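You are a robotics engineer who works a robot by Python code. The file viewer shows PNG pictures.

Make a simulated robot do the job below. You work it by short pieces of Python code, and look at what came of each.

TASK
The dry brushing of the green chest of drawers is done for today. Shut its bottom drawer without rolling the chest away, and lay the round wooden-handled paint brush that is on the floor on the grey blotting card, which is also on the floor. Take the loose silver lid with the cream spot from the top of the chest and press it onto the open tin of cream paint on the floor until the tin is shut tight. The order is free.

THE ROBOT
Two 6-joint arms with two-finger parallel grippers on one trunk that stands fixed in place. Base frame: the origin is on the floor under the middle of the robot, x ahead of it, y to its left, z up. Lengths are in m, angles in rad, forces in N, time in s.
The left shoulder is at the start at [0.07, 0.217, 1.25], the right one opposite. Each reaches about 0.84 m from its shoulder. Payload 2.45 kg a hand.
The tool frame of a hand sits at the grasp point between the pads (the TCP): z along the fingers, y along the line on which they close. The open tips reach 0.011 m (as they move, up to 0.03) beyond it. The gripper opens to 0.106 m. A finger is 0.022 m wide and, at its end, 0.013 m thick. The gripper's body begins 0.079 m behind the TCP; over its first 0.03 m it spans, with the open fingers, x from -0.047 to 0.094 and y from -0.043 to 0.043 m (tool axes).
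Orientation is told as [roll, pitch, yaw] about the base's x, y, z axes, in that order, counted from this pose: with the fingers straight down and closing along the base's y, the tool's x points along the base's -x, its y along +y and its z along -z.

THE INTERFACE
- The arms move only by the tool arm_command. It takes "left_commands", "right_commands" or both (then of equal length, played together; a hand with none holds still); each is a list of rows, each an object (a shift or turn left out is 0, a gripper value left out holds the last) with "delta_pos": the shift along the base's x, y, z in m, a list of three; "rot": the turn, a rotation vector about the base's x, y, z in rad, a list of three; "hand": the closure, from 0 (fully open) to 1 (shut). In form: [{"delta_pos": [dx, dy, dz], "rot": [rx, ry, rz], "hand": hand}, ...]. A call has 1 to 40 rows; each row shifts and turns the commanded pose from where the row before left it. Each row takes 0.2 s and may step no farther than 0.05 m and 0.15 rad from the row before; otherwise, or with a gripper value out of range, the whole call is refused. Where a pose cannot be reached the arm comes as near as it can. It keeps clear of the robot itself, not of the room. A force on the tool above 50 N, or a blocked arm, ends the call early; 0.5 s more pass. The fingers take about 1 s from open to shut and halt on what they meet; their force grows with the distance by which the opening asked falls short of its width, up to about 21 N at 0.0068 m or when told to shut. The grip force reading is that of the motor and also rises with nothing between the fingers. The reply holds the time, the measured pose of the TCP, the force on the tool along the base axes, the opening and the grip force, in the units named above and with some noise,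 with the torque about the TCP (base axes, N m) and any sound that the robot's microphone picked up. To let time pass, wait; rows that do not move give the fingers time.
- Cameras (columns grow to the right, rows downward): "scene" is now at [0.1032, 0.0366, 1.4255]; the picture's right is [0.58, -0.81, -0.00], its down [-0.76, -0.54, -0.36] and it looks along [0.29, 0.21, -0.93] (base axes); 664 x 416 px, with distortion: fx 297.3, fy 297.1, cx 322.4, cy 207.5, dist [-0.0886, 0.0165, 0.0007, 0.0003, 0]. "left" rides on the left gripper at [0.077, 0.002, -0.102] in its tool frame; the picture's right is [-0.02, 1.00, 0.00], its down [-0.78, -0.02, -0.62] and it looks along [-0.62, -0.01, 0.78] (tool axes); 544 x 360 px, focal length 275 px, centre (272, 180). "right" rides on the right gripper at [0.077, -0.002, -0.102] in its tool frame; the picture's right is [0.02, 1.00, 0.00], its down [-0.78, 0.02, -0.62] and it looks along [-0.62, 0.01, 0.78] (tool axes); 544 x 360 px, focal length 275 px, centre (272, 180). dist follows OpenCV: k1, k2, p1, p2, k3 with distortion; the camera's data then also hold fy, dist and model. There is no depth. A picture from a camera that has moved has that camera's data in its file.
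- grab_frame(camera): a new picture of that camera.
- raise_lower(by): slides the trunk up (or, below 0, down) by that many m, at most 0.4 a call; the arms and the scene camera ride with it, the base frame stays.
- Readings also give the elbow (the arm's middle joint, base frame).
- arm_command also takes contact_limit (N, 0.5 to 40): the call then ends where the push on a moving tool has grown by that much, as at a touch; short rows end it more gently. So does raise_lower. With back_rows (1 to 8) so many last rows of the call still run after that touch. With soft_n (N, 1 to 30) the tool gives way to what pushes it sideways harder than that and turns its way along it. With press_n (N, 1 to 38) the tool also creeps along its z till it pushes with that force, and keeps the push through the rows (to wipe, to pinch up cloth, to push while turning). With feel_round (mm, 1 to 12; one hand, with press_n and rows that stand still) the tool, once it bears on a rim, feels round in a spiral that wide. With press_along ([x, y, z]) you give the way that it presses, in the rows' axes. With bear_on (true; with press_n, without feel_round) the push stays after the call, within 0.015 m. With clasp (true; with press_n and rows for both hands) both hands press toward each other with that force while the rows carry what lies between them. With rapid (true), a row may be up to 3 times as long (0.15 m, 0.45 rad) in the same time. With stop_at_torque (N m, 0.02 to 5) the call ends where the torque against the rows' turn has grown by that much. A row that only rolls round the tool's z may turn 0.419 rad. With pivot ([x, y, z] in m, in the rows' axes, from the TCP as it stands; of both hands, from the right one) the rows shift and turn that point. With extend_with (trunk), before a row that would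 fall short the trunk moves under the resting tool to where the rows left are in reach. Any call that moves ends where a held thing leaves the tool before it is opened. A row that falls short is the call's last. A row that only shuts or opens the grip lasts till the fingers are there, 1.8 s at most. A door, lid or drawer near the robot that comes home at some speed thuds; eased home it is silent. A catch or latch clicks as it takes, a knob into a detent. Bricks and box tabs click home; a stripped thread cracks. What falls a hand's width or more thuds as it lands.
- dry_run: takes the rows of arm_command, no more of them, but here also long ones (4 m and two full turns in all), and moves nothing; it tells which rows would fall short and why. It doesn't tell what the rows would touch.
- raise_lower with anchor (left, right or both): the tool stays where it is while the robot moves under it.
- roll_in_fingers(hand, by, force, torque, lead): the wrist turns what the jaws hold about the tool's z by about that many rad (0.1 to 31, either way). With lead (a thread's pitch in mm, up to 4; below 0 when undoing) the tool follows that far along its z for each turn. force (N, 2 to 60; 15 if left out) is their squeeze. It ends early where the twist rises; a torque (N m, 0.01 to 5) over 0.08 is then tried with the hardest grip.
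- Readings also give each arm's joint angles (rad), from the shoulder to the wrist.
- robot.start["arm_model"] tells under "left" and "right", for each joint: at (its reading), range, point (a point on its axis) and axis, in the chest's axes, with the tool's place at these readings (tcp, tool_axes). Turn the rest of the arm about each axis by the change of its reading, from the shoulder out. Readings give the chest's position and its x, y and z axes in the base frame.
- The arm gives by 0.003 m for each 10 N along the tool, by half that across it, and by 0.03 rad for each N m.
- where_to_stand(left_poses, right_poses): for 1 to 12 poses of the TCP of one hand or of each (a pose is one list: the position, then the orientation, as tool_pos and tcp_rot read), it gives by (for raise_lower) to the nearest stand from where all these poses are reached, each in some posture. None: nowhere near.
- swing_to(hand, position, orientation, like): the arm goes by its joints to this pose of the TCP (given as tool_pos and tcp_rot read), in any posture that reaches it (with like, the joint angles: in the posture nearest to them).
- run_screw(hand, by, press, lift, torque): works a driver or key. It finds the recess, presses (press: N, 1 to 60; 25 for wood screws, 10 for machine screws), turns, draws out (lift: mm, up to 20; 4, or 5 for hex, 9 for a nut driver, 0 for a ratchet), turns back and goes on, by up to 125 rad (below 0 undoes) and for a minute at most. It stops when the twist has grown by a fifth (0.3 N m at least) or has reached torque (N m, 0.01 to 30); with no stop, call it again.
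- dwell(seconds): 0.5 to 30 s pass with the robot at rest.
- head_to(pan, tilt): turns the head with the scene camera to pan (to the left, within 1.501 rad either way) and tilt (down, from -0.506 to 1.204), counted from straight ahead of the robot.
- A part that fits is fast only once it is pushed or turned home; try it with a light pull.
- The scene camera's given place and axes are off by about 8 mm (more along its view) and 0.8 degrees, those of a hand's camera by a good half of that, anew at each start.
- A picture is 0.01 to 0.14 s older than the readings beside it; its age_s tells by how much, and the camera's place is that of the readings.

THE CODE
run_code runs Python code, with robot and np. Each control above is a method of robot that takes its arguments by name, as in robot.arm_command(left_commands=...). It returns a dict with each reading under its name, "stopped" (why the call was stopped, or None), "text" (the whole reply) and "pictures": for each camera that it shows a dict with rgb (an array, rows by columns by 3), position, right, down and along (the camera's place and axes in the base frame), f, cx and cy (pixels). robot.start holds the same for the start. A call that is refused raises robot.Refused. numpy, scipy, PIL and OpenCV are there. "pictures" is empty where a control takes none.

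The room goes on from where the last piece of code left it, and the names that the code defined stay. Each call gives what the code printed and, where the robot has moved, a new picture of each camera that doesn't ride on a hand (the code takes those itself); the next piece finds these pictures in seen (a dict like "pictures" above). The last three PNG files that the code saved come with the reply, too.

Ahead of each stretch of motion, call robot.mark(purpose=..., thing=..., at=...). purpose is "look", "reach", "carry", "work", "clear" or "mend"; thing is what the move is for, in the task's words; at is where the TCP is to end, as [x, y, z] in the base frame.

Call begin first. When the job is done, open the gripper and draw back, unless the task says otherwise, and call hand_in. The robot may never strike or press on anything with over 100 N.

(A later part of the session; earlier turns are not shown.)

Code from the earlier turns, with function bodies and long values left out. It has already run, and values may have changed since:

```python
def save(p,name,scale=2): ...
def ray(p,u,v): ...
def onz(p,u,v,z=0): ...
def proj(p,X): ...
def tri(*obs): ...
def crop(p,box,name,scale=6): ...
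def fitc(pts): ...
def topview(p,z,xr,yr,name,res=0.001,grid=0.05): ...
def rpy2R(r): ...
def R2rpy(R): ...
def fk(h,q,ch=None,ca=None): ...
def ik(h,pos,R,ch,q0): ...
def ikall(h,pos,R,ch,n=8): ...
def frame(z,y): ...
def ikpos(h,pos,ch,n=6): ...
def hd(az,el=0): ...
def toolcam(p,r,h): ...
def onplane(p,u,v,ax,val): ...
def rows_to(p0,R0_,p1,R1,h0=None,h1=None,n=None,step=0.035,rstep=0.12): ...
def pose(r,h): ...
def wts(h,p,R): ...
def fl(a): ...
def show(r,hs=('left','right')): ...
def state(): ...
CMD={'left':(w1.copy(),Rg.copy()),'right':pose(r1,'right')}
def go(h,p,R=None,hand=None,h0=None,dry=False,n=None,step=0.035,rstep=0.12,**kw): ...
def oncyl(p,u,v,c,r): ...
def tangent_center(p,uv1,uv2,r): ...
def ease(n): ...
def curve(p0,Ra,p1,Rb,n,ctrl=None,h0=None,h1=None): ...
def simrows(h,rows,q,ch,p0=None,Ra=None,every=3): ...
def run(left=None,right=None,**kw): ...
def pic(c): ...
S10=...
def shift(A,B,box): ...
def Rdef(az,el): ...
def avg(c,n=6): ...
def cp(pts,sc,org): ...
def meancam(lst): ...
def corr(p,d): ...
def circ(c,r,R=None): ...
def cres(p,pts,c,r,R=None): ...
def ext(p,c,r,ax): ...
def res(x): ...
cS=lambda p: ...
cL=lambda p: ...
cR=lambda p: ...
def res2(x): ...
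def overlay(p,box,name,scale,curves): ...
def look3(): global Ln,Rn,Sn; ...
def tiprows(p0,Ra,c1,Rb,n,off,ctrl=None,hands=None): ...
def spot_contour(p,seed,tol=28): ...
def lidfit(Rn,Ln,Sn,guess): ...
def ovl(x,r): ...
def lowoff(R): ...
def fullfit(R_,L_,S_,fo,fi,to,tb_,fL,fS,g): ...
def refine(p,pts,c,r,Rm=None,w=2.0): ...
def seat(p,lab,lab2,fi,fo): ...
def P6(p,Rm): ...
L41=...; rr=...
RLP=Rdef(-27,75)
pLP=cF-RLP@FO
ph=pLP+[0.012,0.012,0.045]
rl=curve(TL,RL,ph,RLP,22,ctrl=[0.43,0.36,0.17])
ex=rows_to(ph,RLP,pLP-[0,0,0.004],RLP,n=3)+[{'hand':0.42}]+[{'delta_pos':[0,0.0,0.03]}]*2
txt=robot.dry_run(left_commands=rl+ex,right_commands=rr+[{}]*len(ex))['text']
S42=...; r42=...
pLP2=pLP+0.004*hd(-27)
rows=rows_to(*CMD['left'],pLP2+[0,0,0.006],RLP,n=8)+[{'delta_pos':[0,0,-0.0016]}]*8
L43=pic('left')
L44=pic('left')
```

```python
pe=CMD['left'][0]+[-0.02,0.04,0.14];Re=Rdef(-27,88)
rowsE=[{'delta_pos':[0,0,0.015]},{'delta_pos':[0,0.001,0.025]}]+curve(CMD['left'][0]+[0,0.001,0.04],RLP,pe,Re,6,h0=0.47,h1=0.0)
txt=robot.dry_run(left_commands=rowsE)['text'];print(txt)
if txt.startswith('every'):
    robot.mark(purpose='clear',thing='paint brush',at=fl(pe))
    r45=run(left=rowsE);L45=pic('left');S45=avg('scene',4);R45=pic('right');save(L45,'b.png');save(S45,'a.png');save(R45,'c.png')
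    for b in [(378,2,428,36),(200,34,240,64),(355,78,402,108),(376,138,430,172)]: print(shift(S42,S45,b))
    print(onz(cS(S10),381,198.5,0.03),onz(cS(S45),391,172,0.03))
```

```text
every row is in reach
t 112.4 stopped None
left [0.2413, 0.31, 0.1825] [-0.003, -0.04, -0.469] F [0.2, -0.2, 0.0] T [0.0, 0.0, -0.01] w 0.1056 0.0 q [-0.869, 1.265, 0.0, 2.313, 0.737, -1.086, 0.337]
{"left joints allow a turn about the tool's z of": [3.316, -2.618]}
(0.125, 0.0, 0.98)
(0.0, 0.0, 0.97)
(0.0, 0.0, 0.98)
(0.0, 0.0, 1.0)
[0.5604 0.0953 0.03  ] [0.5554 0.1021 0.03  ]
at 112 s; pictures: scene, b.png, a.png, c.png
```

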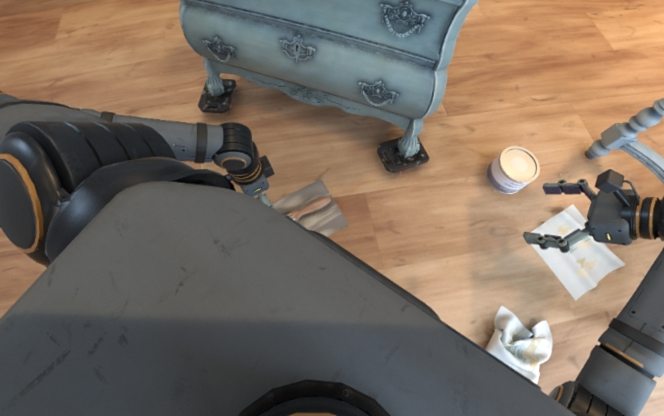

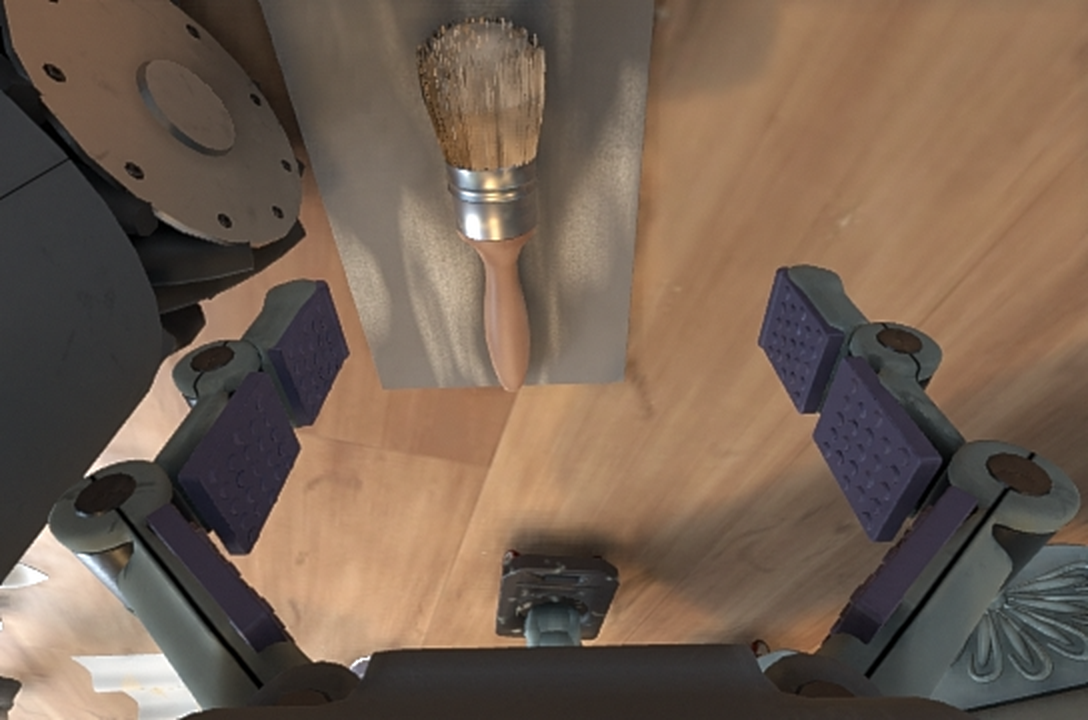

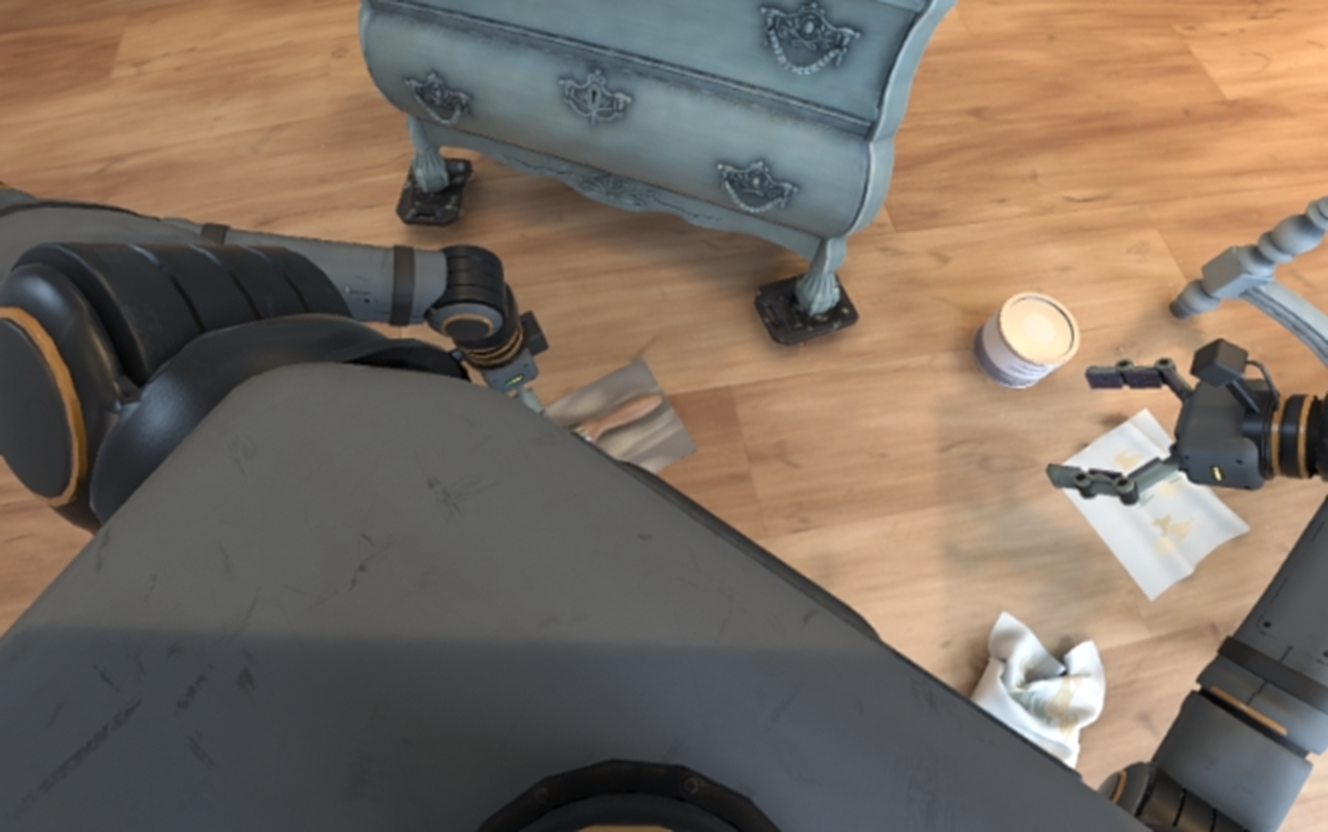

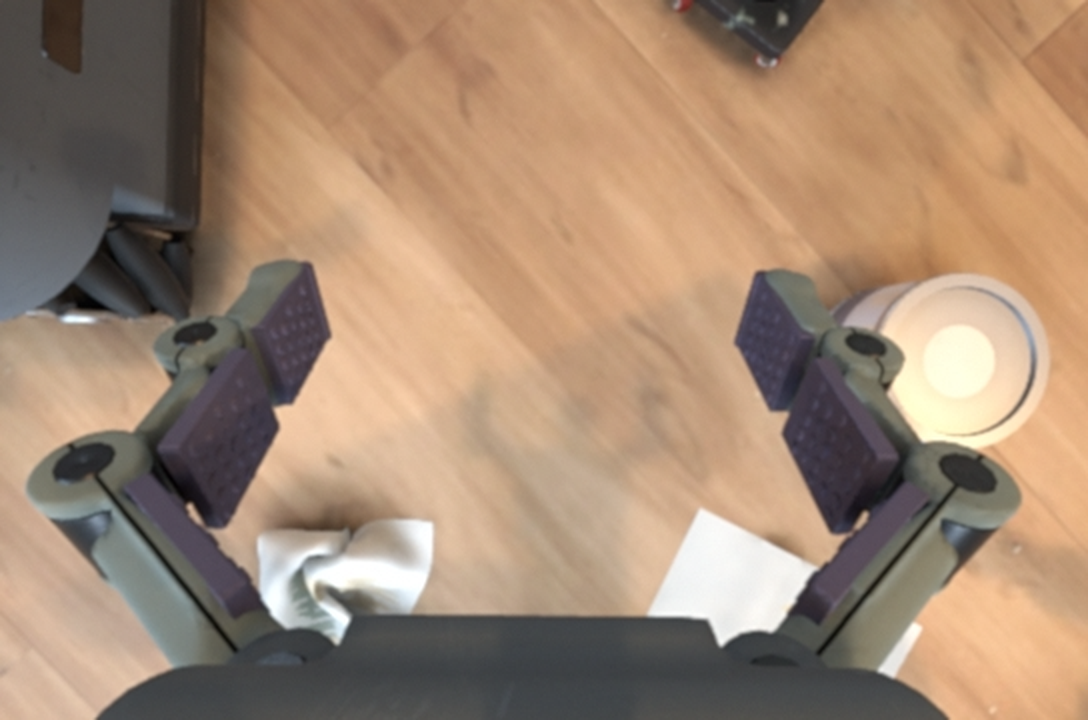

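Request:
hand_in()

```text
Handed in.
```

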